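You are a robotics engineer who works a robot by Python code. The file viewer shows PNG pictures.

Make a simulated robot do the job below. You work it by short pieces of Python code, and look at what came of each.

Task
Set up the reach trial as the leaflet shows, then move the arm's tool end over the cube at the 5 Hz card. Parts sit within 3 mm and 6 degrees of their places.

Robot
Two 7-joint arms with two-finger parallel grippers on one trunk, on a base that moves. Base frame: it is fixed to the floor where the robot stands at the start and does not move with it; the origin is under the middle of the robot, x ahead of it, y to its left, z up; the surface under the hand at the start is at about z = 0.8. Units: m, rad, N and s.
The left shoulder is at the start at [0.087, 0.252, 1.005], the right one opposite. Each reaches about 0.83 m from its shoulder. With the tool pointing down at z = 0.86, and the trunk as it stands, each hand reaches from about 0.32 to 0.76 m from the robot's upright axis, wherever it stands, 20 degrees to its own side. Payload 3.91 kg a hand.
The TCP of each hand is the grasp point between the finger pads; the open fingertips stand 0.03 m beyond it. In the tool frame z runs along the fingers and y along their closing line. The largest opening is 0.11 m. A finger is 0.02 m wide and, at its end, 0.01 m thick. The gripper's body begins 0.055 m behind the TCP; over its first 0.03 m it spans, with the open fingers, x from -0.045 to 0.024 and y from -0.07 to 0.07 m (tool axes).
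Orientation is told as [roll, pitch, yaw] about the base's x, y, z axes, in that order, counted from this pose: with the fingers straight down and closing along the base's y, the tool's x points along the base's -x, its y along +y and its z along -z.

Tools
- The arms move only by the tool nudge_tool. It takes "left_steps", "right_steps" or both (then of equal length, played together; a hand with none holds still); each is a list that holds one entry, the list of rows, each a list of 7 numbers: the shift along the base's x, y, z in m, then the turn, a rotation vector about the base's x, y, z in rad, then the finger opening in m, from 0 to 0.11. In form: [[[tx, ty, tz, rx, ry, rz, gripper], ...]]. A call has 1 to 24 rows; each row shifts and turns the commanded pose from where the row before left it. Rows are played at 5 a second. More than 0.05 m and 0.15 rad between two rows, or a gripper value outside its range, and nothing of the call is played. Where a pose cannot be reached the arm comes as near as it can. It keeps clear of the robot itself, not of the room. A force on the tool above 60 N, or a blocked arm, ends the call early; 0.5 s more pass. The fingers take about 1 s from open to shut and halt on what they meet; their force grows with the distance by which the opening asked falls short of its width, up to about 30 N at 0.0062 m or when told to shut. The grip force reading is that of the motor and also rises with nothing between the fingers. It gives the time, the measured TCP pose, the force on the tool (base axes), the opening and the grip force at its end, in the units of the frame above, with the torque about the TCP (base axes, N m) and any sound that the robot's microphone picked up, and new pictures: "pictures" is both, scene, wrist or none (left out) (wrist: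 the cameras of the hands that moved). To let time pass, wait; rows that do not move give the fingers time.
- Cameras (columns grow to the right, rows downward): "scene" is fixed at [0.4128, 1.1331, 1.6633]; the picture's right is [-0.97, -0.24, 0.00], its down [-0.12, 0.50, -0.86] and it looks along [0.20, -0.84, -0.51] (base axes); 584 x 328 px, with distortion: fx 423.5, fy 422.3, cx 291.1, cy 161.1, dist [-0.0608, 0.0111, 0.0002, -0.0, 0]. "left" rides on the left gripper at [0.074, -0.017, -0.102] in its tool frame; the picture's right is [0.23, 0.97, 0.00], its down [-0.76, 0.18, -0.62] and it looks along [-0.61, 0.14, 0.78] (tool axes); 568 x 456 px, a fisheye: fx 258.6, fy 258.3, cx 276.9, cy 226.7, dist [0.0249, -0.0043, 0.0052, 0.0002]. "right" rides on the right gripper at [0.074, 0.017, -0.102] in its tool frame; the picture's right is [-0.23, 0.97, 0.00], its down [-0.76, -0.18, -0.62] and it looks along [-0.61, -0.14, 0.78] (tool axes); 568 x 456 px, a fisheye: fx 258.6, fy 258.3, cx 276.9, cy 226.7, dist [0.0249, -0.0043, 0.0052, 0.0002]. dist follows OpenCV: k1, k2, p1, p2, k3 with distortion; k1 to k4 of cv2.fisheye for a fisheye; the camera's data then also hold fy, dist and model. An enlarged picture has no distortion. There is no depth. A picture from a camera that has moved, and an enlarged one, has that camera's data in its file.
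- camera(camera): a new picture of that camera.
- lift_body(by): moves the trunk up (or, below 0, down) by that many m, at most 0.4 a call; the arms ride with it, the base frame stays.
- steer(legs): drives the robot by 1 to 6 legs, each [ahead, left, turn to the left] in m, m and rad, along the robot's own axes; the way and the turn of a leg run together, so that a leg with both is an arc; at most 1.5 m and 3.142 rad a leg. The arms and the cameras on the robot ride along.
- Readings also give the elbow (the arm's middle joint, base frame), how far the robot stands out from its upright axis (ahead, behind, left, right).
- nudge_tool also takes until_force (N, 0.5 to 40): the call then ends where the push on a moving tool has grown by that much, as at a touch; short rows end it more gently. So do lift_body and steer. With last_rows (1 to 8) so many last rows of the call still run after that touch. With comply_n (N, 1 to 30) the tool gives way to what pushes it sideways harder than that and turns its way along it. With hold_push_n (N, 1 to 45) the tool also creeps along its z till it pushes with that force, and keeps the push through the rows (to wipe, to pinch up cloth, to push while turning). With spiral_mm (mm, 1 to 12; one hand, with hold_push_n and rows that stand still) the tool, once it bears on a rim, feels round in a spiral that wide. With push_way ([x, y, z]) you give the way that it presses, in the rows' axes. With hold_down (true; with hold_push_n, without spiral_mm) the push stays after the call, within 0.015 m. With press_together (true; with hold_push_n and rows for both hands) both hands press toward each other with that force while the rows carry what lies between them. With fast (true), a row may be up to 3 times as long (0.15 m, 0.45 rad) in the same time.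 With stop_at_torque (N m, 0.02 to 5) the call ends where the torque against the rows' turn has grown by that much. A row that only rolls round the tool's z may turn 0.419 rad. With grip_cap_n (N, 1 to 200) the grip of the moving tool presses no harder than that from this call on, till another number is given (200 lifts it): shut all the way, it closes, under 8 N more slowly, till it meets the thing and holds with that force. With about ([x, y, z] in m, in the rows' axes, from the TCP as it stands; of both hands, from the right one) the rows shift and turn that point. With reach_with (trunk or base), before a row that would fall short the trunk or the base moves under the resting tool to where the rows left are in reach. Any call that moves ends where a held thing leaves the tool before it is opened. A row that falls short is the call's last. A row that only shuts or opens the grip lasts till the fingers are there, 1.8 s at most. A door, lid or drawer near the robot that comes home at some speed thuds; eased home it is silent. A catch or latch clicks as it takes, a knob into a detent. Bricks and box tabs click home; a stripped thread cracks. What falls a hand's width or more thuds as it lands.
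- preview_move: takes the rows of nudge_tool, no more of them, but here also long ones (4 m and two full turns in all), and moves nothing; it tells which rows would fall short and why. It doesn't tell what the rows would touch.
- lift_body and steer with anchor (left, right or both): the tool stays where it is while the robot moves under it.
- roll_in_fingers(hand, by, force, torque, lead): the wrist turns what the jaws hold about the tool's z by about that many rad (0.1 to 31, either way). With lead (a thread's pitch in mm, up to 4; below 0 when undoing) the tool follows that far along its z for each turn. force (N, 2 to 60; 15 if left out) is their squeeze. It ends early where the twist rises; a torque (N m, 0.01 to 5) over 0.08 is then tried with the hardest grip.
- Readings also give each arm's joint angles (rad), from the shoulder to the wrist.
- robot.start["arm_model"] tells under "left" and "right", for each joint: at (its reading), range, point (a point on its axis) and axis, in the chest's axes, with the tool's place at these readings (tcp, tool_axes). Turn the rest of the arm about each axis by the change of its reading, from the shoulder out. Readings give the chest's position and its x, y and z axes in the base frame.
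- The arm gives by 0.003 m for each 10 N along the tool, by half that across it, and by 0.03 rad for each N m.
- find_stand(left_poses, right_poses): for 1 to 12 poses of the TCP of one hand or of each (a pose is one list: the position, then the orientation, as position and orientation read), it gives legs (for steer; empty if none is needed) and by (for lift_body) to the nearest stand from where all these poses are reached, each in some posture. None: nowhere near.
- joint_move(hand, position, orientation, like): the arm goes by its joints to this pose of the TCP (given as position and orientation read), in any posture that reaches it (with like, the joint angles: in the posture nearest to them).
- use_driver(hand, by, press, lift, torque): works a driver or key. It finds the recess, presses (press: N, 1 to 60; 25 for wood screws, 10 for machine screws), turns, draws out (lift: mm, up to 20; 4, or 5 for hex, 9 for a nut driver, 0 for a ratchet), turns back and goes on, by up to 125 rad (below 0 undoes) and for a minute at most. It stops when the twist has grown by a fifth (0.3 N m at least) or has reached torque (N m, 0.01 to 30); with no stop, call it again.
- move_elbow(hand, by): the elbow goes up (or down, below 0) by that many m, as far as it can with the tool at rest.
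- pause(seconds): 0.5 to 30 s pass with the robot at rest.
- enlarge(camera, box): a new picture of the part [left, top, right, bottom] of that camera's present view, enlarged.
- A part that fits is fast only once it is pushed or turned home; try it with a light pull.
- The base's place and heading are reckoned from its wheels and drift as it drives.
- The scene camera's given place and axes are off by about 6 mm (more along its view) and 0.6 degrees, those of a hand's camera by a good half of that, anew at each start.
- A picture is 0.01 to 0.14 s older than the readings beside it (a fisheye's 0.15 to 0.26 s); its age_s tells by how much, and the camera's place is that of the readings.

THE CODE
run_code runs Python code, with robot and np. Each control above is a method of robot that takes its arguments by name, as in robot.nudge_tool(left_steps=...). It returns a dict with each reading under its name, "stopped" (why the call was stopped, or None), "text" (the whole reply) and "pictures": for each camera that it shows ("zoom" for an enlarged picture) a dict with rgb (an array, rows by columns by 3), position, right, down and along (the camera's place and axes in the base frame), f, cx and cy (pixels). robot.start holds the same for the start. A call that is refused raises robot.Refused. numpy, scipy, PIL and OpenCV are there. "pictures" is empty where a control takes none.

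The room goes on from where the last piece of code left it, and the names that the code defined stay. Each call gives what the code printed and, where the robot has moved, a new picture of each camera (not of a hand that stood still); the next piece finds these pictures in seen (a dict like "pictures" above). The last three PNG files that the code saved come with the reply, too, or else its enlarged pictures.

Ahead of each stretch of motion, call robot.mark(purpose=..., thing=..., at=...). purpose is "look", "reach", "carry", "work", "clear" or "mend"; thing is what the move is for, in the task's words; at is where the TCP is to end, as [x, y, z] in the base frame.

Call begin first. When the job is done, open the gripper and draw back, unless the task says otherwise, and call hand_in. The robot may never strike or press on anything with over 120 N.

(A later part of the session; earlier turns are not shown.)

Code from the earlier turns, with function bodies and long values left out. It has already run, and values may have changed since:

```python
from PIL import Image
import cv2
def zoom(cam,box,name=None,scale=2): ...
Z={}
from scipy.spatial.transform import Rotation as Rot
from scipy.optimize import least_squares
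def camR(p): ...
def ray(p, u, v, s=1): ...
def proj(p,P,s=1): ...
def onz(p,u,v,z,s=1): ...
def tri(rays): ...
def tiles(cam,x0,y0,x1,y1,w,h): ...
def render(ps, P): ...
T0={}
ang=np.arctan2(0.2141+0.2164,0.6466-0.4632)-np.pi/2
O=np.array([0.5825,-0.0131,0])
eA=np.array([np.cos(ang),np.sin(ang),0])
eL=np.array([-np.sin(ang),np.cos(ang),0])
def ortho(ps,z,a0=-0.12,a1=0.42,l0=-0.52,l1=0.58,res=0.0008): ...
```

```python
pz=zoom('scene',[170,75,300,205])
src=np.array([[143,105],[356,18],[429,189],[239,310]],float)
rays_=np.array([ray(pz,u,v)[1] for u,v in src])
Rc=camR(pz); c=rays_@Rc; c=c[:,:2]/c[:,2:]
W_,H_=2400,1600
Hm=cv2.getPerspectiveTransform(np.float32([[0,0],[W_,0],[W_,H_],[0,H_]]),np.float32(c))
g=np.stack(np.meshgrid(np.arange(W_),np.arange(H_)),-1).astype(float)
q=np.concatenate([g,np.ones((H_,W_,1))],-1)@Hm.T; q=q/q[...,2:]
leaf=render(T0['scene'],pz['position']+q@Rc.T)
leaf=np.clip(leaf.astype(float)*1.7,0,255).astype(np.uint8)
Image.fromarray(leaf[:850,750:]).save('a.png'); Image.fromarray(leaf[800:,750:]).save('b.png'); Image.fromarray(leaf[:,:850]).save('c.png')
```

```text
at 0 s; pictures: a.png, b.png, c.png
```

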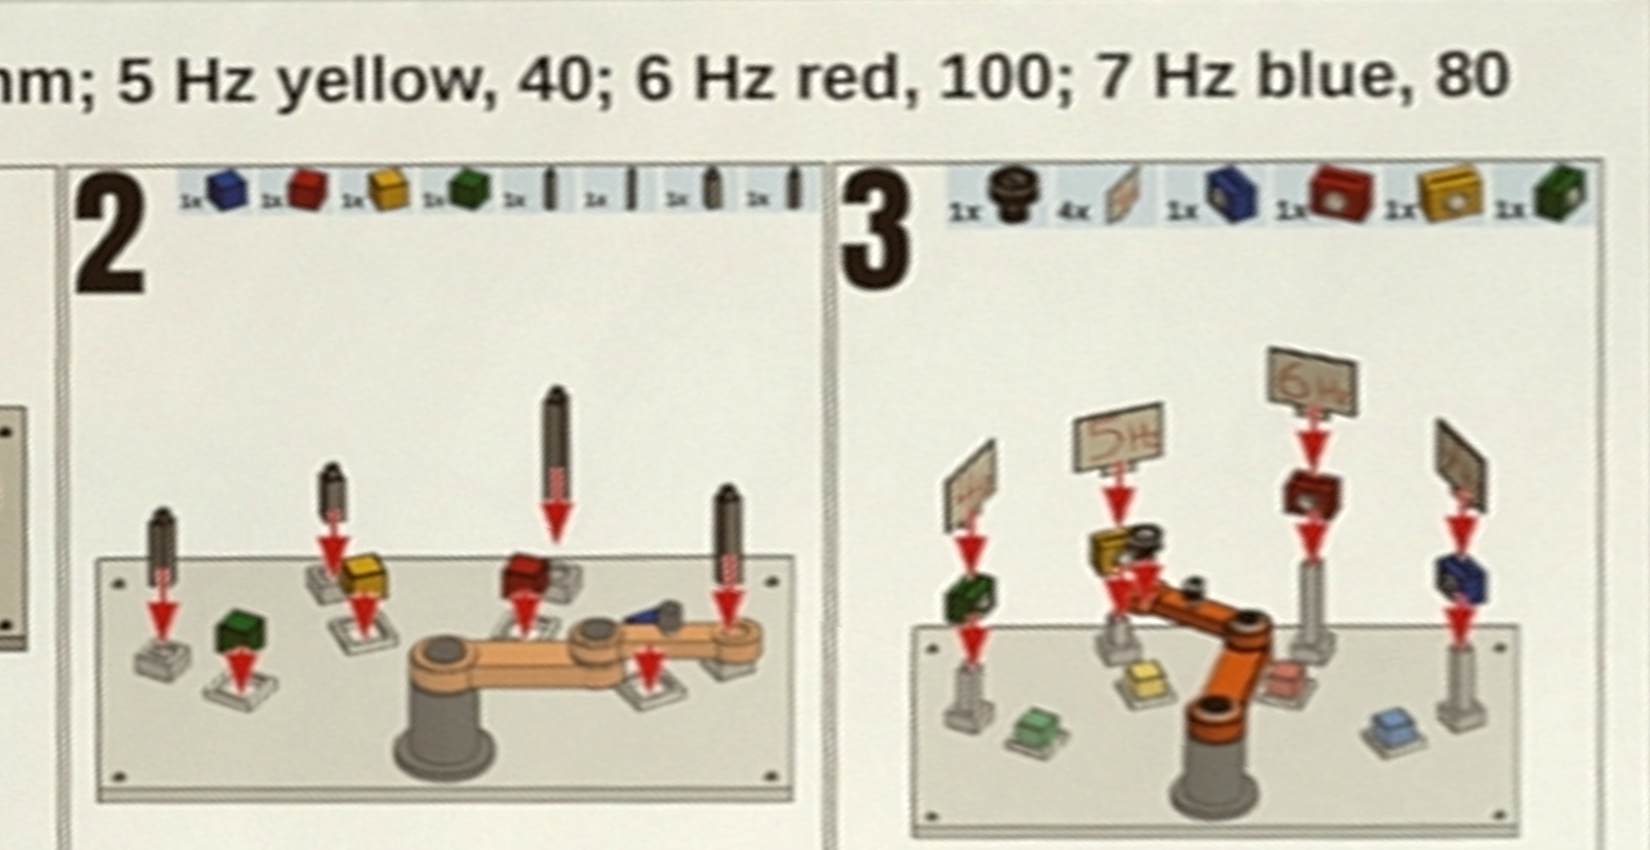

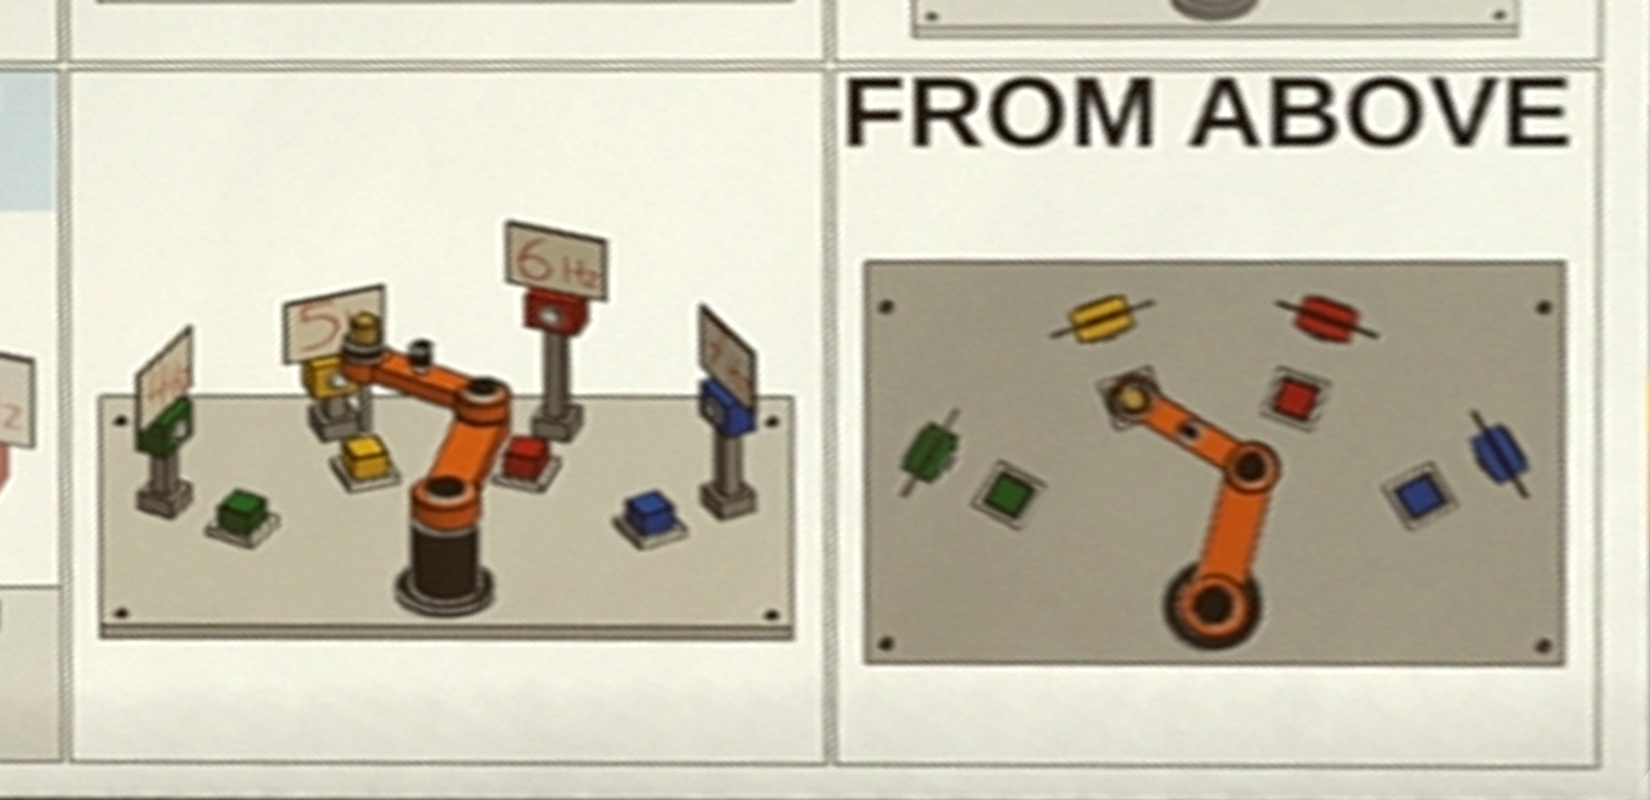

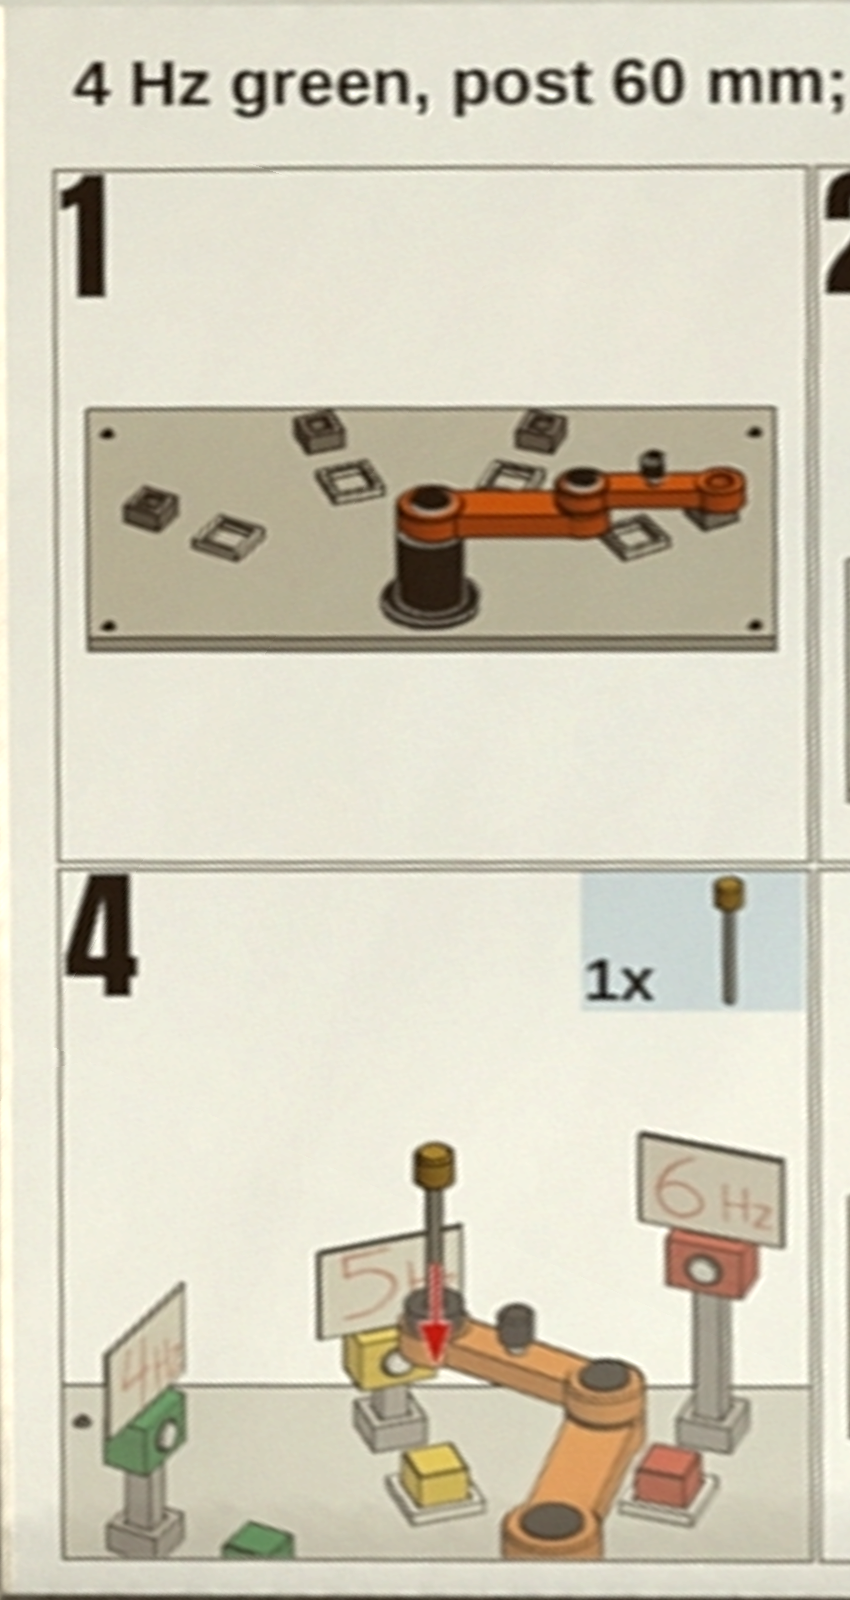

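```python
Z['s_body']=zoom('scene',[300,90,584,328],'a.png')
Z['l_up']=zoom('left',[120,0,480,200],'b.png')
Z['r_up']=zoom('right',[150,0,420,100],'c.png')
def B(a,l,z): 
    P=O+a*eA+l*eL; P[2]=z; return P
y0=ang
Lp=[[*B(0.38,0.44,0.85),0,0,y0],[*B(0.385,0.29,0.85),0,0,y0],[*B(-0.01,0.29,0.85),0,0,y0],[*B(0.23,-0.085,0.97),0,0,y0-0.35],[*B(0.12,-0.21,0.95),0,0,y0-1.05],[*B(0,-0.21,1.0),0,0,y0]]
Rp=[[*B(0.36,-0.28,0.85),0,0,y0],[*B(0.32,-0.45,0.88),0,0,y0],[*B(0.01,-0.38,0.85),0,0,y0],[*B(0.12,0.21,0.97),0,0,y0+1.05],[*B(0.23,0.085,0.95),0,0,y0+0.35]]
print(robot.find_stand(left_poses=Lp,right_poses=Rp)['text'])
print(robot.find_stand(left_poses=Lp[:3])['text'])
print(robot.find_stand(right_poses=Rp)['text'])
```

```text
legs: None
by: None
legs: [[0.375, -0.15, 0.0], [0.0, 0.0, -0.524]]
by: 0.1
legs: [[0.375, 0.15, 0.0]]
by: 0.1
at 0 s; pictures: scene, a.png, b.png, c.png
```

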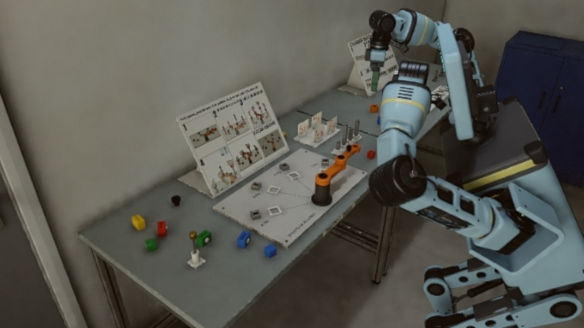

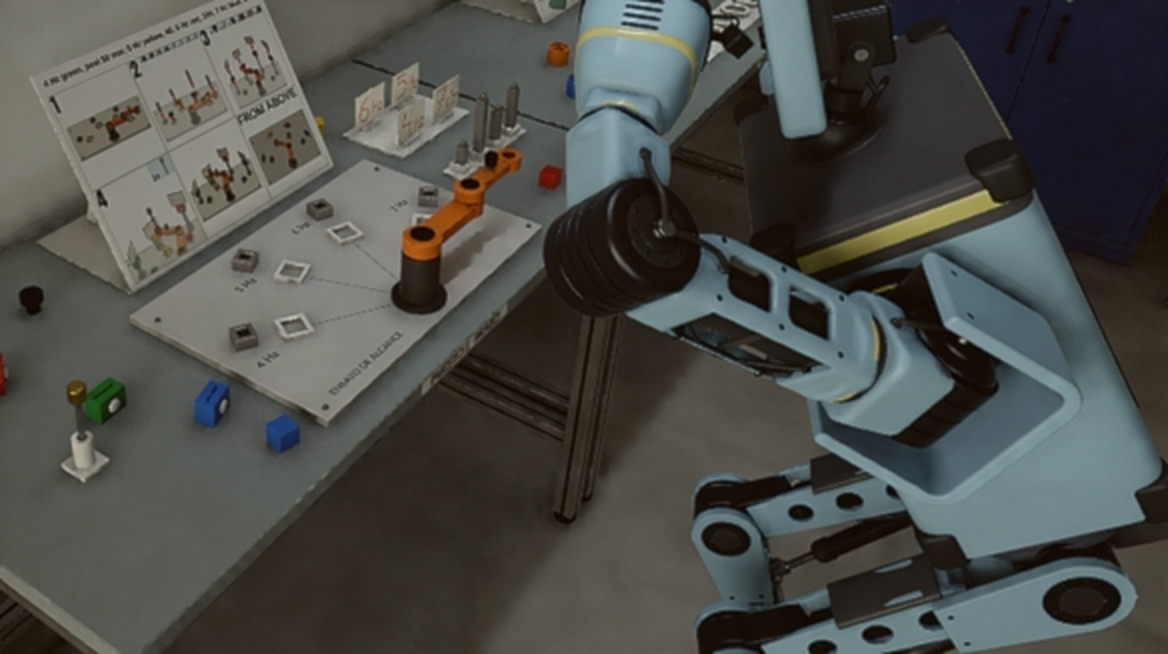

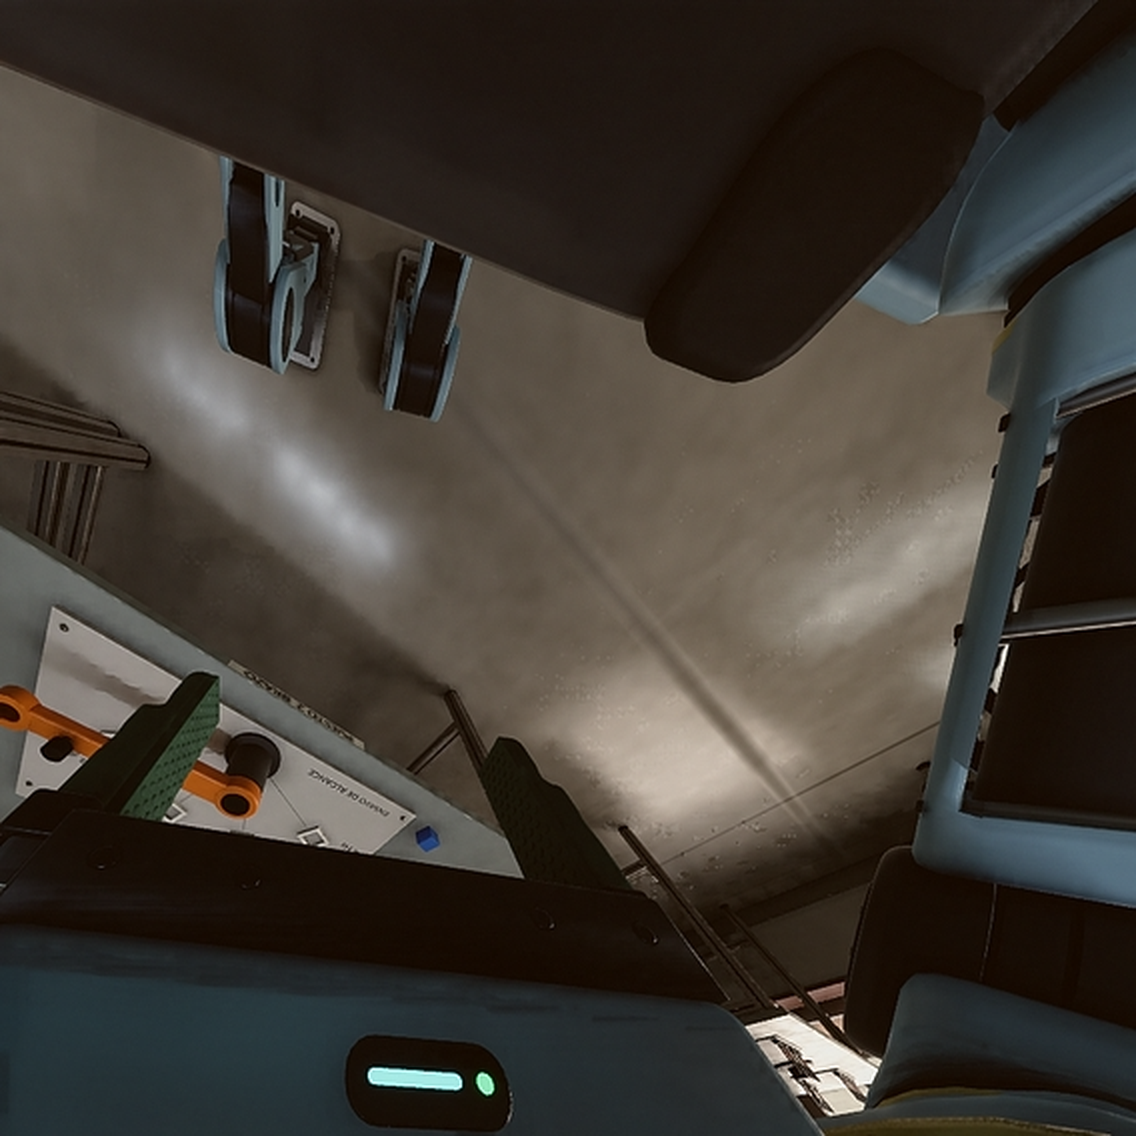

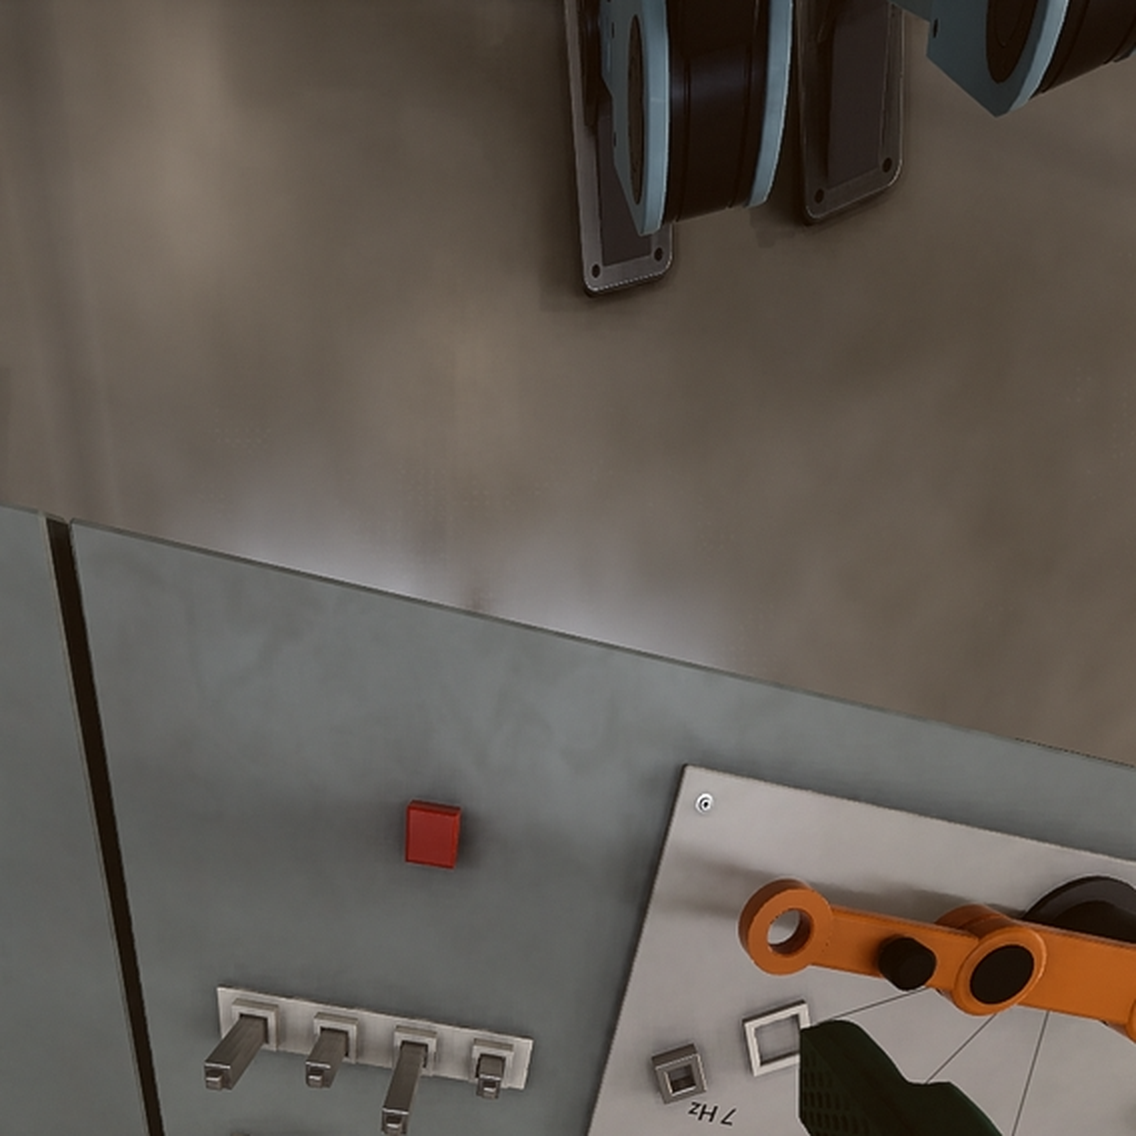

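```python
import time
def opx(u,v,z=0.815,a1=0.42,l1=0.58,res=0.0008):
    P=O+(a1-v*res)*eA+(l1-u*res)*eL; P[2]=z; return P
obs={
'nl':{'scene':(443,547),'right':(439,562),'left':(424,569)},
'nr':{'scene':(1038,546),'right':(1019,563),'left':(1013,568)},
'fr':{'scene':(1047,212),'right':(1019,241),'left':(1011,243)},
'cnr':{'scene':(1054,567),'right':(1039,582),'left':(1030,586)},
'cfr':{'scene':(1063,171),'right':(1039,199),'left':(1029,205)},
'cnl':{'scene':(420,568),'right':(424,581),'left':(408,589)},
'sh':{'scene':(904,410),'right':(611,501),'left':(697,412)},
'el':{'scene':(1104,386),'right':(763,496)},
'ring':{'scene':(1248,388),'right':(931,497),'left':(1058,382)},
'knob':{'scene':(1230,362),'right':(831,489),'left':(991,334)},
'E':{'scene':(472,544),'right':(469,559),'left':(454,565)},
'E2':{'scene':(648,544),'right':(640,559),'left':(628,565)},
'4':{'scene':(463,419),'right':(457,437)},
'7':{'scene':(947,318),'right':(927,341)},
'6':{'scene':(777,231),'right':(761,257)},
'p40':{'scene':(1242,286),'right':(1129,333),'left':(1160,300)},
'p100':{'right':(1206,285),'left':(1318,180)},
'p60':{'right':(1271,320),'left':(1328,265)},
'cr1':{'scene':(1118,75),'right':(1101,108),'left':(1087,116)},
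'cr2':{'scene':(1116,229),'right':(1101,254),'left':(1087,264)},
'pr2':{'scene':(1112,365),'right':(1101,385)},
'rcube':{'scene':(1243,486),'right':(1193,513),'left':(1201,503)},
'bcube':{'scene':(379,522),'right':(340,543),'left':(329,541)},
'ycube':{'right':(1076,32),'left':(1080,24)},
'gcube':{'scene':(135,139),'right':(95,172)},
'bhead':{'scene':(369,399),'right':(317,433)},
'ghead':{'scene':(283,273),'right':(225,302)},
'rhead':{'scene':(223,95),'right':(167,127)},
'probe':{'scene':(262,233)},
'pst':{'scene':(196,320),'right':(112,354)},
}
obs={k:v for k,v in obs.items() if len(v)>1}
cams=['scene','right','left']; P0=robot.start['pictures']
names=list(obs)
rays0={(n,c):(opx(*obs[n][c])-P0[c]['position'])/np.linalg.norm(opx(*obs[n][c])-P0[c]['position']) for n in names for c in obs[n]}
X0=np.array([tri([(P0[c]['position'],rays0[n,c]) for c in obs[n]])[0] for n in names])
def res(x):
    r=[]
    cp={}
    for i,c in enumerate(cams):
        dt=x[6*i:6*i+3]; dr=x[6*i+3:6*i+6]; s=1 if c=='scene' else 0.55
        r+=list(dt/(0.005*s))+list(dr/(0.007*s))
        cp[c]=(P0[c]['position']+dt,Rot.from_rotvec(dr).as_matrix())
    X=x[18:].reshape(-1,3)
    for j,n in enumerate(names):
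        for c in obs[n]:
            o,R=cp[c]; r+=list(np.cross(X[j]-o,R@rays0[n,c])/0.0006)
    zz=X[[names.index(n) for n in ['cnr','cfr','cnl','E','E2','4','7','6']],2]
    r+=list((zz-zz.mean())/0.0003)
    return np.array(r)
s=least_squares(res,np.r_[np.zeros(18),X0.ravel()],loss='soft_l1')
print(s.x[:18].reshape(3,6), np.sqrt(np.mean(s.fun**2)))
X=dict(zip(names,s.x[18:].reshape(-1,3)))
d=X['cnl']-X['cnr']; d2=X['cfr']-X['cnr']
print(np.degrees(np.arctan2(d[1],d[0]))-90,np.degrees(np.arctan2(d2[1],d2[0])),np.linalg.norm(d),np.linalg.norm(d2))
ba0=s.x[:18].reshape(3,6)
an=np.arctan2(d[1],d[0])-np.pi/2
for n in names:
    q=X[n]-X['sh']; print(n,X[n],np.array([q[0]*np.cos(an)+q[1]*np.sin(an),-q[0]*np.sin(an)+q[1]*np.cos(an)]))
```

```text
[[ 0.0038 -0.0005  0.0002  0.0077  0.0147  0.0011]
 [-0.0002  0.0014  0.0025  0.0036  0.0025  0.0044]
 [-0.0007 -0.0012 -0.0026 -0.0034 -0.0027 -0.0014]] 0.63184834582655
-22.9556856871595 -22.991102988019385 0.49901239970796296 0.3079779547711662
nl [0.644  0.2184 0.8143] [-0.0303  0.2349]
nr [ 0.4609 -0.2138  0.8146] [-0.0304 -0.2345]
fr [ 0.6991 -0.3142  0.8157] [ 0.2282 -0.234 ]
cnr [ 0.4413 -0.2218  0.8134] [-0.0453 -0.2495]
cfr [ 0.7248 -0.3421  0.8134] [ 0.2627 -0.2497]
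cnl [0.6359 0.2377 0.813 ] [-0.0453  0.2495]
sh [ 0.5803 -0.0098  0.911 ] [0. 0.]
el [ 0.5374 -0.1105  0.9308] [-0.0002 -0.1094]
ring [ 0.498  -0.2021  0.9295] [-0.0008 -0.2092]
knob [ 0.5166 -0.1586  0.9517] [-0.0006 -0.1619]
E [0.6376 0.1955 0.8135] [-0.0273  0.2114]
E2 [0.5833 0.0677 0.8135] [-0.0274  0.0725]
4 [0.7311 0.1654 0.8136] [0.0706 0.2201]
7 [ 0.6547 -0.2148  0.8135] [ 0.1485 -0.1598]
6 [ 0.7696 -0.1174  0.8134] [ 0.2163 -0.0253]
p40 [ 0.5782 -0.3604  0.8553] [ 0.1348 -0.3237]
p100 [ 0.558  -0.4061  0.9156] [ 0.1341 -0.3736]
p60 [ 0.5385 -0.4512  0.8756] [ 0.1337 -0.4227]
cr1 [ 0.7785 -0.4186  0.8078] [ 0.342  -0.2992]
cr2 [ 0.668  -0.3721  0.8081] [ 0.2221 -0.2994]
pr2 [ 0.5704 -0.3307  0.808 ] [ 0.116  -0.2994]
rcube [ 0.442  -0.3563  0.829 ] [ 0.0078 -0.373 ]
bcube [0.6795 0.2708 0.8276] [-0.0181  0.297 ]
ycube [ 0.8196 -0.417   0.8302] [ 0.3792 -0.2816]
gcube [1.0234 0.3333 0.8269] [0.2742 0.4887]
bhead [0.7655 0.2472 0.8314] [0.0704 0.3088]
ghead [0.8822 0.2713 0.8322] [0.1684 0.3765]
rhead [1.0258 0.2612 0.8309] [0.3046 0.4233]
pst [0.8702 0.355  0.8407] [0.1247 0.449 ]
at 0 s; pictures: none, as the robot has not moved
```

```python
ang=np.radians(-22.97); O=np.array([0.5803,-0.0098,0]); eA=np.array([np.cos(ang),np.sin(ang),0]); eL=np.array([-np.sin(ang),np.cos(ang),0])
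AM=robot.start['arm_model']
R0=np.diag([-1.,1,-1])
def ori2R(o): return Rot.from_euler('xyz',o).as_matrix()@R0
def R2ori(R): return Rot.from_matrix(R@R0).as_euler('xyz')
def fk(hand,q,full=False):
    m=AM[hand]; R=np.eye(3); t=np.zeros(3); pts=[]; axs=[]
    for i in range(7):
        p=np.array(m['point'][i]); a=np.array(m['axis'][i]); a=a/np.linalg.norm(a)
        pts.append(R@p+t); axs.append(R@a)
        Ri=Rot.from_rotvec(a*(q[i]-m['at'][i])).as_matrix()
        t=R@(p-Ri@p)+t; R=R@Ri
    P=R@np.array(m['tcp'])+t; Rt=R@np.array(m['tool_axes']).T
    return (P,Rt,np.array(pts),np.array(axs)) if full else (P,Rt)
def chest(r): return np.array(r['chest position']),np.array(r['chest axes']).T
cp,cR=chest(robot.start)
for h in ['left','right']:
    P,Rt,pts,_=fk(h,robot.start[h+'_joint angles'],True)
    print(cp+cR@P,robot.start[h+'_position'],R2ori(cR@Rt)); print(cp+pts@cR.T)
def torobot(a,l,z,yaw,sa,sl,sh=0):
    c,s=np.cos(sh),np.sin(sh); da,dl=a-sa,l-sl
    return [c*da+s*dl+0.0044,-s*da+c*dl,z,0,0,np.radians(yaw)-sh]
def prev(hand,pose,cur=None):
    cur=cur or robot.start
    d=np.array(pose[:3])-cur[hand+'_position']
    rv=Rot.from_matrix(ori2R(pose[3:])@ori2R(cur[hand+'_orientation']).T).as_rotvec()
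    return robot.preview_move(**{hand+'_steps':[[[*d,*rv,0.05]]]})['text']
for sa in [-0.28,-0.31]:
  print('stand',sa)
  for nm,h,p in [('yhead','left',(0.39,0.445,0.845,30)),('sleeve','left',(0.385,0.30,0.845,0)),('ring','left',(0,-0.21,0.97,-45)),('ring hi','left',(0,-0.21,1.07,-45)),('7head','left',(0.12,-0.21,0.96,-60)),('4card','right',(0.12,0.21,0.99,60)),('4card b','right',(0.12,0.21,0.99,150)),('ycube','right',(0.38,-0.28,0.84,45)),('rcube','right',(0.008,-0.373,0.84,0)),('knob','right',(0,-0.16,0.97,0))]:
    print(nm,prev(h,torobot(*p,sa,0)))
```

```text
[0.3585 0.0755 1.1146] [0.3574, 0.0765, 1.1148] [ 0.0007  0.0002 -0.0008]
[[0.0879 0.1814 1.0044]
 [0.0879 0.2514 1.0044]
 [0.1714 0.2875 1.0456]
 [0.369  0.3467 1.1579]
 [0.3827 0.2629 1.2157]
 [0.3585 0.0754 1.3047]
 [0.3585 0.0754 1.2496]]
[ 0.4616 -0.3137  1.1523] [0.4614, -0.3123, 1.1532] [-0.0002 -0.0005 -0.0006]
[[ 0.0879 -0.1826  1.0044]
 [ 0.0879 -0.2526  1.0044]
 [ 0.1135 -0.3158  1.0773]
 [ 0.1981 -0.4472  1.2527]
 [ 0.2866 -0.418   1.296 ]
 [ 0.4616 -0.3137  1.3423]
 [ 0.4617 -0.3137  1.2873]]
stand -0.28
yhead every row is in reach
sleeve every row is in reach
ring left hand would fall short: row 1 (row 1: the arm would meet the robot's body; short by 0.278 m and 0.663 rad; no clear posture reaches the last pose from here; it does with the base -0.071 m ahead and -0.071 to the left and the trunk moved by 0.15; with reach_with the robot looks for a place from which the rows are in reach)
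ring hi left hand would fall short: row 1 (row 1: the arm would meet the robot's body; short by 0.282 m and 0.75 rad; no clear posture reaches the last pose from here; it does with the base -0.071 m ahead and -0.071 to the left and the trunk moved by 0.15; with reach_with the robot looks for a place from which the rows are in reach)
7head left hand would fall short: row 1 (row 1: the arm would meet the robot's body; short by 0.093 m and 0.297 rad; no clear posture reaches the last pose from here; it does with the base 0.0 m ahead and -0.1 to the left; it does with the tool turned by [-0.454, -0.262, 0.0] rad about the base axes; with reach_with the robot looks for a place from which the rows are in reach)
4card right hand would fall short: row 1 (row 1: joint 2 at its end (1 is at the shoulder); short by 0.375 m and 0.716 rad; no clear posture reaches the last pose from here; it does with the base 0.071 m ahead and 0.071 to the left and the trunk moved by 0.15; with reach_with the robot looks for a place from which the rows are in reach)
4card b right hand would fall short: row 1 (row 1: joint 2 at its end (1 is at the shoulder); short by 0.373 m and 1.78 rad; no clear posture reaches the last pose from here; it does with the base 0.071 m ahead and 0.071 to the left and the trunk moved by 0.15; with reach_with the robot looks for a place from which the rows are in reach)
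ycube right hand would fall short: row 1 (row 1: joint 2 at its end (1 is at the shoulder); short by 0.003 m and 0.0 rad; another posture of the arm reaches the last pose; with reach_with the robot looks for a place from which the rows are in reach)
rcube right hand would fall short: row 1 (row 1: joint 4 at its end (1 is at the shoulder); short by 0.034 m and 0.0 rad; the last pose is in reach with the trunk moved by 0.1 m; with reach_with the robot looks for a place from which the rows are in reach)
knob right hand would fall short: row 1 (row 1: the arm would meet the robot's body; short by 0.02 m and 0.0 rad; the last pose is in reach with the trunk moved by 0.2 m; with reach_with the robot looks for a place from which the rows are in reach)
stand -0.31
yhead left hand would fall short: row 1 (row 1: the arm is stretched; short by 0.006 m and 0.0 rad; the last pose is in reach with the trunk moved by -0.05 m; with reach_with the robot looks for a place from which the rows are in reach)
sleeve every row is in reach
ring left hand would fall short: row 1 (row 1: the arm would meet the robot's body; short by 0.091 m and 0.209 rad; no clear posture reaches the last pose from here; it does with the base 0.0 m ahead and -0.1 to the left; with reach_with the robot looks for a place from which the rows are in reach)
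ring hi left hand would fall short: row 1 (row 1: the arm would meet the robot's body; short by 0.26 m and 0.698 rad; no clear posture reaches the last pose from here; it does with the base -0.071 m ahead and -0.071 to the left and the trunk moved by 0.15; with reach_with the robot looks for a place from which the rows are in reach)
7head left hand would fall short: row 1 (row 1: the arm would meet the robot's body; short by 0.096 m and 0.314 rad; no clear posture reaches the last pose from here; it does with the base 0.0 m ahead and -0.1 to the left; it does with the tool turned by [-0.454, -0.262, 0.0] rad about the base axes; with reach_with the robot looks for a place from which the rows are in reach)
4card right hand would fall short: row 1 (row 1: joint 2 at its end (1 is at the shoulder); short by 0.379 m and 0.716 rad; no clear posture reaches the last pose from here; it does with the base 0.071 m ahead and 0.071 to the left and the trunk moved by 0.15; it does with the tool turned by [0.506, 0.14, 0.0] rad about the base axes; with reach_with the robot looks for a place from which the rows are in reach)
4card b right hand would fall short: row 1 (row 1: joint 2 at its end (1 is at the shoulder); short by 0.376 m and 1.798 rad; no clear posture reaches the last pose from here; it does with the base 0.071 m ahead and 0.071 to the left and the trunk moved by 0.15; it does with the tool turned by [0.506, 0.14, 0.0] rad about the base axes; with reach_with the robot looks for a place from which the rows are in reach)
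ycube right hand would fall short: row 1 (row 1: joint 2 at its end (1 is at the shoulder); short by 0.05 m and 0.105 rad; another posture of the arm reaches the last pose; with reach_with the robot looks for a place from which the rows are in reach)
rcube every row is in reach
knob every row is in reach
at 0 s; pictures: scene
```

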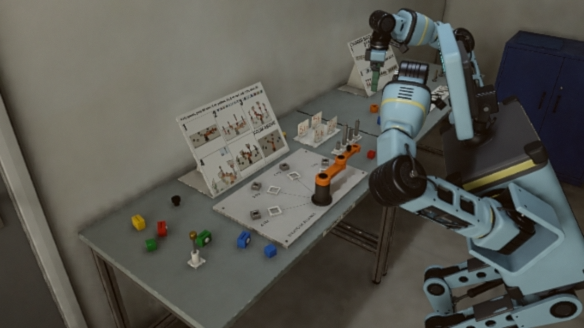

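```python
robot.mark(purpose='reach',thing='red cube',at=[0.442,-0.356,0.842])
r=robot.lift_body(by=0.15,anchor='both')
print(r['text']); cur=r
```

```text
time: 2.9
left_position: [0.3585, 0.0759, 1.1149]
left_orientation: [-0.002, 0.002, 0.001]
left_wrist_force: [0.4, -0.4, 0.4]
left_wrist_torque: [0.03, 0.0, 0.02]
left_grip_width: 0.1103
left_grip_force: 0.1
left_joint angles: [2.257, 0.469, -1.323, 2.073, 1.941, -1.77, 1.669]
left_elbow: [0.3591, 0.3748, 1.2326]
right_position: [0.4599, -0.3133, 1.153]
right_orientation: [0.001, 0.0, -0.001]
right_wrist_force: [0.7, -0.1, 0.3]
right_wrist_torque: [0.02, 0.02, -0.01]
right_grip_width: 0.1101
right_grip_force: 0.0
right_joint angles: [-0.021, 2.379, 0.628, 1.787, 2.262, -1.431, 0.606]
right_elbow: [0.1943, -0.4716, 1.3681]
trunk travel left (down, up): [-0.414, 0.1]
robot x, y, heading: [0.0044, -0.0, 0.004]
stands out: [0.512, 0.285, 0.443, 0.55]
chest position: [0.0426, -0.0003, 1.1593]
chest axes: [[0.9031, 0.0, -0.4294], [0.0, 1.0, 0.0], [0.4294, 0.0, 0.9031]]
at 3 s; pictures: scene
```

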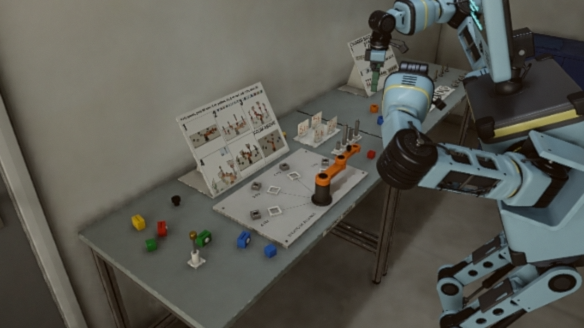

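```python
def pol(r,deg): return r*np.cos(np.radians(deg)),r*np.sin(np.radians(deg))
Rset=[('rcube',0.008,-0.373,0.842,0),('ycube',0.379,-0.282,0.842,45),('f6',*pol(0.175,-20),0.85,-20),('f5',*pol(0.175,20),0.85,20),('p80',0.134,-0.474,0.9,0),('s4',*pol(0.245,60),0.88,60),('c5',0.325,-0.45,0.88,90),('c4p',*pol(0.245,60),0.96,150),('c4h',*pol(0.245,60),1.04,150),('c6p',*pol(0.245,-20),1.05,70),('c7p',*pol(0.245,-60),0.98,30),('c7',0.245,-0.45,0.88,90)]
Lset=[('bcube',-0.018,0.297,0.842,-25),('gcube',0.274,0.489,0.842,-25),('f4',*pol(0.175,60),0.85,-30),('f7',*pol(0.175,-60),0.85,30),('bhead',0.07,0.309,0.845,20),('yhead',0.39,0.445,0.845,85),('h7',*pol(0.245,-60),0.93,-60),('h4',*pol(0.245,60),0.91,60),('sleeve',0.39,0.30,0.85,0),('ring',0,-0.21,0.96,-30),('ringh',0,-0.21,1.08,-30),('probe',0.125,0.449,0.92,0)]
def test(hand,S,sa,sl,sh):
    bad=[]
    for nm,*p in S:
        t=prev(hand,torobot(*p,sa,sl,np.radians(sh)),cur)
        if not ('every row' in t or 'another posture' in t): bad.append(nm)
    return bad
t0=time.time()
for st in [(-0.30,-0.03,23),(-0.30,-0.06,30),(-0.27,-0.03,23),(-0.27,0.0,15),(-0.32,-0.06,35)]:
    print('R',st,test('right',Rset,*st),round(time.time()-t0))
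for st in [(-0.30,0.0,-35),(-0.27,0.0,-25),(-0.28,0.03,-35),(-0.27,-0.03,-20)]:
    print('L',st,test('left',Lset,*st),round(time.time()-t0))
```

```text
R (-0.3, -0.03, 23) ['rcube'] 3
R (-0.3, -0.06, 30) ['rcube', 'c7p'] 7
R (-0.27, -0.03, 23) ['rcube', 'c7p'] 10
R (-0.27, 0.0, 15) ['rcube', 'c4h'] 13
R (-0.32, -0.06, 35) ['rcube'] 16
L (-0.3, 0.0, -35) ['bcube', 'f4', 'bhead', 'h4'] 20
L (-0.27, 0.0, -25) ['bcube', 'f4', 'bhead', 'h4'] 22
L (-0.28, 0.03, -35) ['bcube', 'f4', 'bhead', 'h4'] 26
L (-0.27, -0.03, -20) ['bcube', 'f4'] 29
at 3 s; pictures: scene
```

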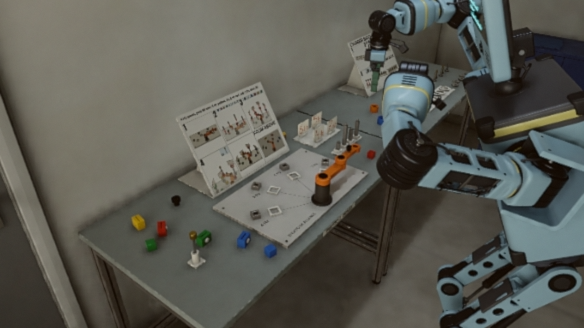

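```python
print(prev('left',torobot(-0.018,0.297,0.842,-25,-0.27,-0.03,np.radians(-20)),cur))
print(prev('left',torobot(*pol(0.175,60),0.85,-30,-0.27,-0.03,np.radians(-20)),cur))
xs=np.arange(0.70,-0.01,-0.05); ys=np.arange(0.85,-0.26,-0.05)
WS={}
def code(t):
    if 'every row' in t: return 'O'
    if 'another posture' in t: return 'o'
    if 'meet' in t: return 'b'
    if 'stretched' in t: return '.'
    return 'j'
t0=time.time()
for z in [0.845]:
    print('z',z,' y:',' '.join('%d'%round(y*20) for y in ys))
    for x in xs:
        row=''
        for y in ys:
            d=np.hypot(x-0.061,y-0.252)
            c=' ' if d>0.66 or d<0.15 else code(prev('left',[x,y,z,0,0,0],cur))
            WS[round(x,2),round(y,2),z]=c; row+=c+' '
        print('%.2f'%x,row)
print(time.time()-t0)
```

```text
left hand would fall short: row 1 (row 1: joint 4 at its end (1 is at the shoulder); short by 0.339 m and 0.07 rad; the last pose is in reach with the trunk moved by 0.1 m; with reach_with the robot looks for a place from which the rows are in reach)
left hand would fall short: row 1 (row 1: joint 4 at its end (1 is at the shoulder); short by 0.144 m and 0.07 rad; the last pose is in reach with the trunk moved by 0.05 m; with reach_with the robot looks for a place from which the rows are in reach)
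z 0.845  y: 17 16 15 14 13 12 11 10 9 8 7 6 5 4 3 2 1 0 -1 -2 -3 -4 -5
0.70                   . . . . . . .               
0.65               . O O O O O O O O O .           
0.60           . O O O O O O O O O O O O O b       
0.55         O O O O O O O O O O O O O O O O b     
0.50       O O O O O O O O O O O O O O O O O O b   
0.45     O O O O O O O O O O O O O O O O O O O b b 
0.40   . O O O O O O O O O O O O O O O O O O O b b 
0.35   O O O O O O O O O O O O O O O O O O O O b b 
0.30 . O O O O O O O O O O O O O O O O O O O O b b 
0.25 O O O O O O o o o o j j j j j O O O O O O b b 
0.20 O O O o o o o o o j j       j j O O O O O b b 
0.15 o o o o o o o o j j           j j b b b b b b 
0.10 o o o o o o o o j j           j b b b b b b b 
0.05 o o o o o o o o j             b b b b b b b b 
-0.00 o o o o o o o o j j           b b b b b b b b 
86.02932214736938
at 3 s; pictures: scene
```

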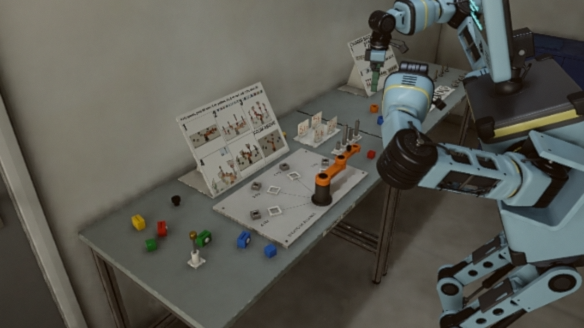

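```python
def axrot(a,t):
    a=a/np.linalg.norm(a); K=np.array([[0,-a[2],a[1]],[a[2],0,-a[0]],[-a[1],a[0],0]]); return np.eye(3)+np.sin(t)*K+(1-np.cos(t))*K@K
def dec3(R,a1,a2,a3):
    # R = rot(a1,t1) rot(a2,t2) rot(a3,t3)
    v=R@a3; A=a1@(a3-a2*(a2@a3)); Bq=a1@np.cross(a2,a3); C=a1@v-(a1@a2)*(a2@a3)
    n=np.hypot(A,Bq); out=[]
    for sg in (1,-1):
        t2=np.arctan2(Bq,A)+sg*np.arccos(np.clip(C/n,-1,1))
        u=axrot(a2,t2)@a3; up=u-a1*(a1@u); vp=v-a1*(a1@v)
        t1=np.arctan2(a1@np.cross(up,vp),up@vp)
        M=(axrot(a1,t1)@axrot(a2,t2)).T@R; w=a2-a3*(a3@a2); t3=np.arctan2(a3@np.cross(w,M@w),w@M@w)
        out.append((t1,t2,t3))
    return out
def ik_all(hand,P,R,cp,cR,sw):
    m=AM[hand]; pt=np.array(m['point']); ax=np.array(m['axis']); ax/=np.linalg.norm(ax,axis=1)[:,None]; q0=np.array(m['at']); rg=np.array(m['range'])
    Pc=cR.T@(np.array(P)-cp); Rc=cR.T@R; Rt0=np.array(m['tool_axes']).T
    Rall=Rc@Rt0.T; W=Pc+Rall@(pt[5]-np.array(m['tcp'])); S=pt[1]; E=pt[3]; d=np.linalg.norm(W-S)
    u=S-E; f=pt[5]-E; a=ax[3]
    A=u@(f-a*(a@f)); Bq=u@np.cross(a,f); C=(u@u+f@f-d*d)/2-(u@a)*(a@f); n=np.hypot(A,Bq)
    if abs(C)>n: return []
    c=[(np.arctan2(Bq,A)+sg*np.arccos(C/n)+q0[3]+np.pi)%(2*np.pi)-np.pi for sg in (1,-1)]
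    q4=max(c,key=lambda x:x%(2*np.pi) if x%(2*np.pi)<3.0 else -1); R4=axrot(a,q4-q0[3]); W0=E+R4@f
    def fr(w,e):
        w=w/np.linalg.norm(w); e=e-w*(w@e); e/=np.linalg.norm(e); return np.array([w,e,np.cross(w,e)]).T
    w=(W-S)/d; up=cR.T@np.array([0,0,1.]); up=up-w*(w@up); up/=np.linalg.norm(up)
    side=np.cross(up,w)*(1 if hand=='left' else -1)
    e=np.cos(sw)*side+np.sin(sw)*up
    Rs=fr(w,e)@fr(W0-S,E-S).T; out=[]
    for s3 in dec3(Rs,*ax[:3]):
        for w3 in dec3((Rs@R4).T@Rall,*ax[4:]):
            q=np.array([*s3,q4-q0[3],*w3])+q0; mid=rg.mean(1); q=(q-mid+np.pi)%(2*np.pi)-np.pi+mid
            out.append((q,np.minimum(q-rg[:,0],rg[:,1]-q),cp+cR@(S+Rs@(E-S))))
    return out
cp,cR=chest(cur)
def families(hand,pose,cp,cR):
    fam={}
    for sw in range(-40,121,10):
        for q,mg,E in ik_all(hand,pose[:3],ori2R(pose[3:]),cp,cR,np.radians(sw)):
            if mg.min()>0.03: fam.setdefault(('N' if q[1]<np.pi/2 else 'F')+('-' if q[5]<0 else '+'),[]).append((sw,q))
    return fam
stR=(-0.366,0.01,np.radians(23))
for nm,*p in Rset:
    for dz in (0,0.12):
        pp=list(p); pp[2]+=dz
        pose=torobot(*pp,*stR); f=families('right',pose,cp,cR)
        print(nm,np.round(pose[:3],2),{k:(v[0][0],v[-1][0],np.round(v[len(v)//2][1],1).tolist()) for k,v in f.items()})
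```

```text
rcube [ 0.2  -0.5   0.84] {'F+': (-30, 100, [1.5, 2.0, -1.7, 2.3, -1.8, 1.0, -2.4]), 'F-': (-30, 100, [1.1, 2.0, -1.4, 2.3, 1.3, -0.8, 0.8]), 'N+': (-30, 120, [-1.1, 1.0, 1.1, 2.3, -1.9, 1.3, -2.5]), 'N-': (-30, 120, [-1.1, 1.0, 1.1, 2.3, 1.2, -1.3, 0.7])}
rcube [ 0.2  -0.5   0.96] {'F+': (-20, 60, [1.5, 2.2, -1.3, 2.4, -1.5, 1.2, -2.5]), 'F-': (-20, 60, [1.5, 2.2, -1.3, 2.4, 1.7, -1.2, 0.6]), 'N+': (-20, 120, [-0.9, 0.9, 1.4, 2.4, -1.6, 1.7, -2.5]), 'N-': (-20, 120, [-0.9, 0.9, 1.4, 2.4, 1.5, -1.7, 0.6])}
ycube [ 0.58 -0.56  0.84] {'N+': (-40, 40, [1.7, 0.9, -1.4, 0.8, -1.7, 1.4, 2.6]), 'N-': (-40, 40, [1.7, 0.9, -1.4, 0.8, 1.5, -1.4, -0.5]), 'F+': (30, 70, [-1.0, 2.4, 0.6, 0.8, -0.8, 1.1, 2.5]), 'F-': (30, 70, [-1.0, 2.4, 0.6, 0.8, 2.3, -1.1, -0.6])}
ycube [ 0.58 -0.56  0.96] {'N+': (-40, 120, [2.0, 1.0, -1.6, 0.9, -1.6, 1.6, 2.7]), 'N-': (-40, 120, [2.0, 1.0, -1.6, 0.9, 1.6, -1.6, -0.4]), 'F+': (10, 70, [-0.7, 2.3, 0.6, 0.9, -0.9, 1.3, 2.6]), 'F-': (10, 70, [-0.7, 2.3, 0.6, 0.9, 2.2, -1.3, -0.5])}
f6 [ 0.47 -0.27  0.85] {'N+': (-40, 40, [1.7, 0.9, -1.5, 1.9, -1.8, 1.4, -1.4]), 'N-': (-40, 40, [1.7, 0.9, -1.5, 1.9, 1.3, -1.4, 1.7]), 'F+': (20, 40, [-0.8, 2.3, 0.8, 1.9, -1.5, 1.0, -1.4]), 'F-': (20, 40, [-0.8, 2.3, 0.8, 1.9, 1.6, -1.0, 1.8])}
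f6 [ 0.47 -0.27  0.97] {'N+': (-20, 30, [2.3, 1.0, -1.9, 2.0, -1.5, 1.4, -1.4]), 'N-': (-20, 30, [2.3, 1.0, -1.9, 2.0, 1.7, -1.4, 1.7]), 'F+': (0, 40, [-0.6, 2.2, 1.0, 2.0, -1.4, 1.3, -1.4]), 'F-': (0, 40, [-0.6, 2.2, 1.0, 2.0, 1.8, -1.3, 1.7])}
f5 [ 0.51 -0.16  0.85] {'N+': (-40, 50, [2.0, 0.6, -1.8, 1.7, -1.6, 1.3, -2.0]), 'N-': (-40, 50, [2.0, 0.6, -1.8, 1.7, 1.5, -1.3, 1.2])}
f5 [ 0.51 -0.16  0.97] {'N+': (-20, 50, [2.3, 0.6, -2.0, 1.7, -1.3, 1.3, -2.0]), 'N-': (-20, 50, [2.3, 0.6, -2.0, 1.7, 1.8, -1.3, 1.1]), 'F+': (0, 10, [-1.0, 2.5, 1.4, 1.7, -1.4, 1.4, -2.0]), 'F-': (0, 10, [-1.0, 2.5, 1.4, 1.7, 1.7, -1.4, 1.1])}
p80 [ 0.28 -0.64  0.9 ] {'N-': (-30, 120, [-0.9, 1.2, 1.2, 1.8, 1.5, -1.5, 0.3]), 'F+': (-20, 100, [1.1, 1.9, -1.2, 1.8, -1.4, 1.1, -2.9]), 'F-': (-20, 100, [0.8, 2.0, -1.0, 1.8, 1.9, -0.9, 0.2]), 'N+': (-20, 120, [-0.9, 1.2, 1.2, 1.8, -1.7, 1.5, -2.9])}
p80 [ 0.28 -0.64  1.02] {'F+': (-20, 70, [1.4, 2.0, -1.1, 1.8, -1.4, 1.5, -2.9]), 'F-': (-20, 70, [1.0, 2.1, -0.9, 1.8, 2.0, -1.2, 0.2]), 'N+': (-20, 120, [-1.0, 1.2, 1.7, 1.8, -1.6, 1.8, -2.9]), 'N-': (-20, 120, [-1.0, 1.2, 1.7, 1.8, 1.6, -1.8, 0.3])}
s4 [ 0.53 -0.    0.88] {'N+': (-40, 60, [2.0, 0.1, -1.8, 1.3, -1.5, 1.3, -2.6]), 'N-': (-40, 60, [2.0, 0.1, -1.8, 1.3, 1.6, -1.3, 0.5])}
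s4 [ 0.53 -0.    1.  ] {'N+': (-30, 60, [2.3, 0.1, -1.8, 1.4, -1.3, 1.4, -2.6]), 'N-': (-30, 60, [2.3, 0.1, -1.8, 1.4, 1.9, -1.4, 0.5])}
c5 [ 0.46 -0.69  0.88] {'N+': (-40, 120, [1.6, 1.3, -1.2, 0.9, -1.6, 1.5, 1.6]), 'N-': (-40, 120, [1.6, 1.3, -1.2, 0.9, 1.5, -1.5, -1.5]), 'F+': (20, 110, [-0.7, 2.2, -0.0, 0.9, -0.4, 1.0, 1.3]), 'F-': (20, 110, [-0.7, 2.1, 0.3, 0.9, 2.3, -1.1, -1.7])}
c5 [ 0.46 -0.69  1.  ] {'N+': (-40, 120, [2.5, 1.3, -2.1, 0.9, -1.4, 1.5, 1.6]), 'N-': (-40, 120, [2.2, 1.3, -1.7, 0.9, 1.6, -1.6, -1.5]), 'F+': (0, 100, [-0.3, 2.1, 0.1, 0.9, -0.7, 1.3, 1.5]), 'F-': (0, 70, [-0.3, 2.1, 0.2, 0.9, 2.2, -1.3, -1.6])}
c4p [ 0.53 -0.    0.96] {'N+': (-30, 60, [2.2, 0.1, -1.9, 1.4, -1.3, 1.3, 2.1]), 'N-': (-30, 60, [2.2, 0.1, -1.9, 1.4, 1.8, -1.3, -1.0])}
c4p [ 0.53 -0.    1.08] {'N+': (-20, 70, [2.5, 0.1, -1.9, 1.3, -1.0, 1.4, 2.0]), 'N-': (-20, 70, [2.5, 0.1, -1.9, 1.3, 2.1, -1.4, -1.2])}
c4h [ 0.53 -0.    1.04] {'N+': (-20, 70, [2.4, 0.1, -2.0, 1.3, -1.1, 1.4, 2.0]), 'N-': (-20, 70, [2.4, 0.1, -2.0, 1.3, 2.1, -1.4, -1.1])}
c4h [ 0.53 -0.    1.16] {'N+': (-10, 70, [2.6, 0.1, -1.9, 1.2, -0.9, 1.6, 1.9]), 'N-': (-10, 70, [2.6, 0.1, -1.9, 1.2, 2.2, -1.6, -1.2])}
c6p [ 0.52 -0.32  1.05] {'N-': (-20, 30, [2.5, 0.9, -1.9, 1.7, 1.8, -1.6, -0.1]), 'F-': (-10, 40, [-0.5, 2.3, 1.0, 1.7, 1.9, -1.4, -0.1]), 'F+': (30, 40, [-0.3, 2.5, 0.6, 1.7, -0.9, 1.2, 2.9]), 'N+': (30, 30, [2.8, 0.8, -2.4, 1.7, -1.1, 1.3, 2.9])}
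c6p [ 0.52 -0.32  1.17] {'F-': (0, 40, [-0.3, 2.4, 1.0, 1.5, 2.1, -1.6, -0.2]), 'N-': (0, 20, [2.7, 0.8, -1.9, 1.5, 2.0, -1.7, -0.2]), 'F+': (10, 40, [-0.2, 2.4, 0.8, 1.5, -0.9, 1.5, 2.8]), 'N+': (10, 20, [2.8, 0.8, -2.2, 1.5, -1.0, 1.6, 2.9])}
c7p [ 0.37 -0.4   0.98] {'N+': (-20, 120, [2.3, 1.5, -1.8, 2.2, -1.5, 1.6, -2.5]), 'N-': (-20, 120, [2.3, 1.5, -1.8, 2.2, 1.6, -1.6, 0.6]), 'F+': (0, 60, [0.2, 2.1, 0.1, 2.2, -1.3, 1.1, -2.6]), 'F-': (0, 60, [0.2, 2.1, 0.1, 2.2, 1.8, -1.1, 0.5])}
c7p [ 0.37 -0.4   1.1 ] {'F+': (-10, 40, [0.4, 2.1, 0.2, 2.1, -1.1, 1.5, -2.7]), 'F-': (-10, 50, [0.4, 2.1, 0.2, 2.1, 2.1, -1.5, 0.5]), 'N+': (-10, -10, [2.4, 1.4, -1.6, 2.1, -1.3, 1.9, -2.5]), 'N-': (-10, -10, [2.4, 1.4, -1.6, 2.1, 1.9, -1.9, 0.6])}
c7 [ 0.39 -0.66  0.88] {'N+': (-40, 120, [0.5, 1.5, -0.1, 1.4, -1.7, 1.5, 1.8]), 'N-': (-40, 120, [0.5, 1.5, -0.1, 1.4, 1.5, -1.5, -1.3]), 'F+': (20, 100, [-0.2, 2.1, -0.3, 1.4, -0.7, 0.8, 1.5]), 'F-': (20, 70, [-0.1, 2.0, -0.2, 1.4, 2.2, -0.9, -1.5])}
c7 [ 0.39 -0.66  1.  ] {'N+': (-30, 120, [2.9, 0.5, 2.3, 1.4, 0.2, 0.9, 0.9]), 'N-': (-30, 120, [0.6, 1.5, 0.0, 1.4, 1.5, -1.7, -1.3]), 'F+': (0, 90, [0.2, 2.2, -0.4, 1.4, -0.8, 1.1, 1.6]), 'F-': (0, 70, [0.2, 2.1, -0.3, 1.4, 2.2, -1.2, -1.5])}
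at 3 s; pictures: none, as the robot has not moved
```

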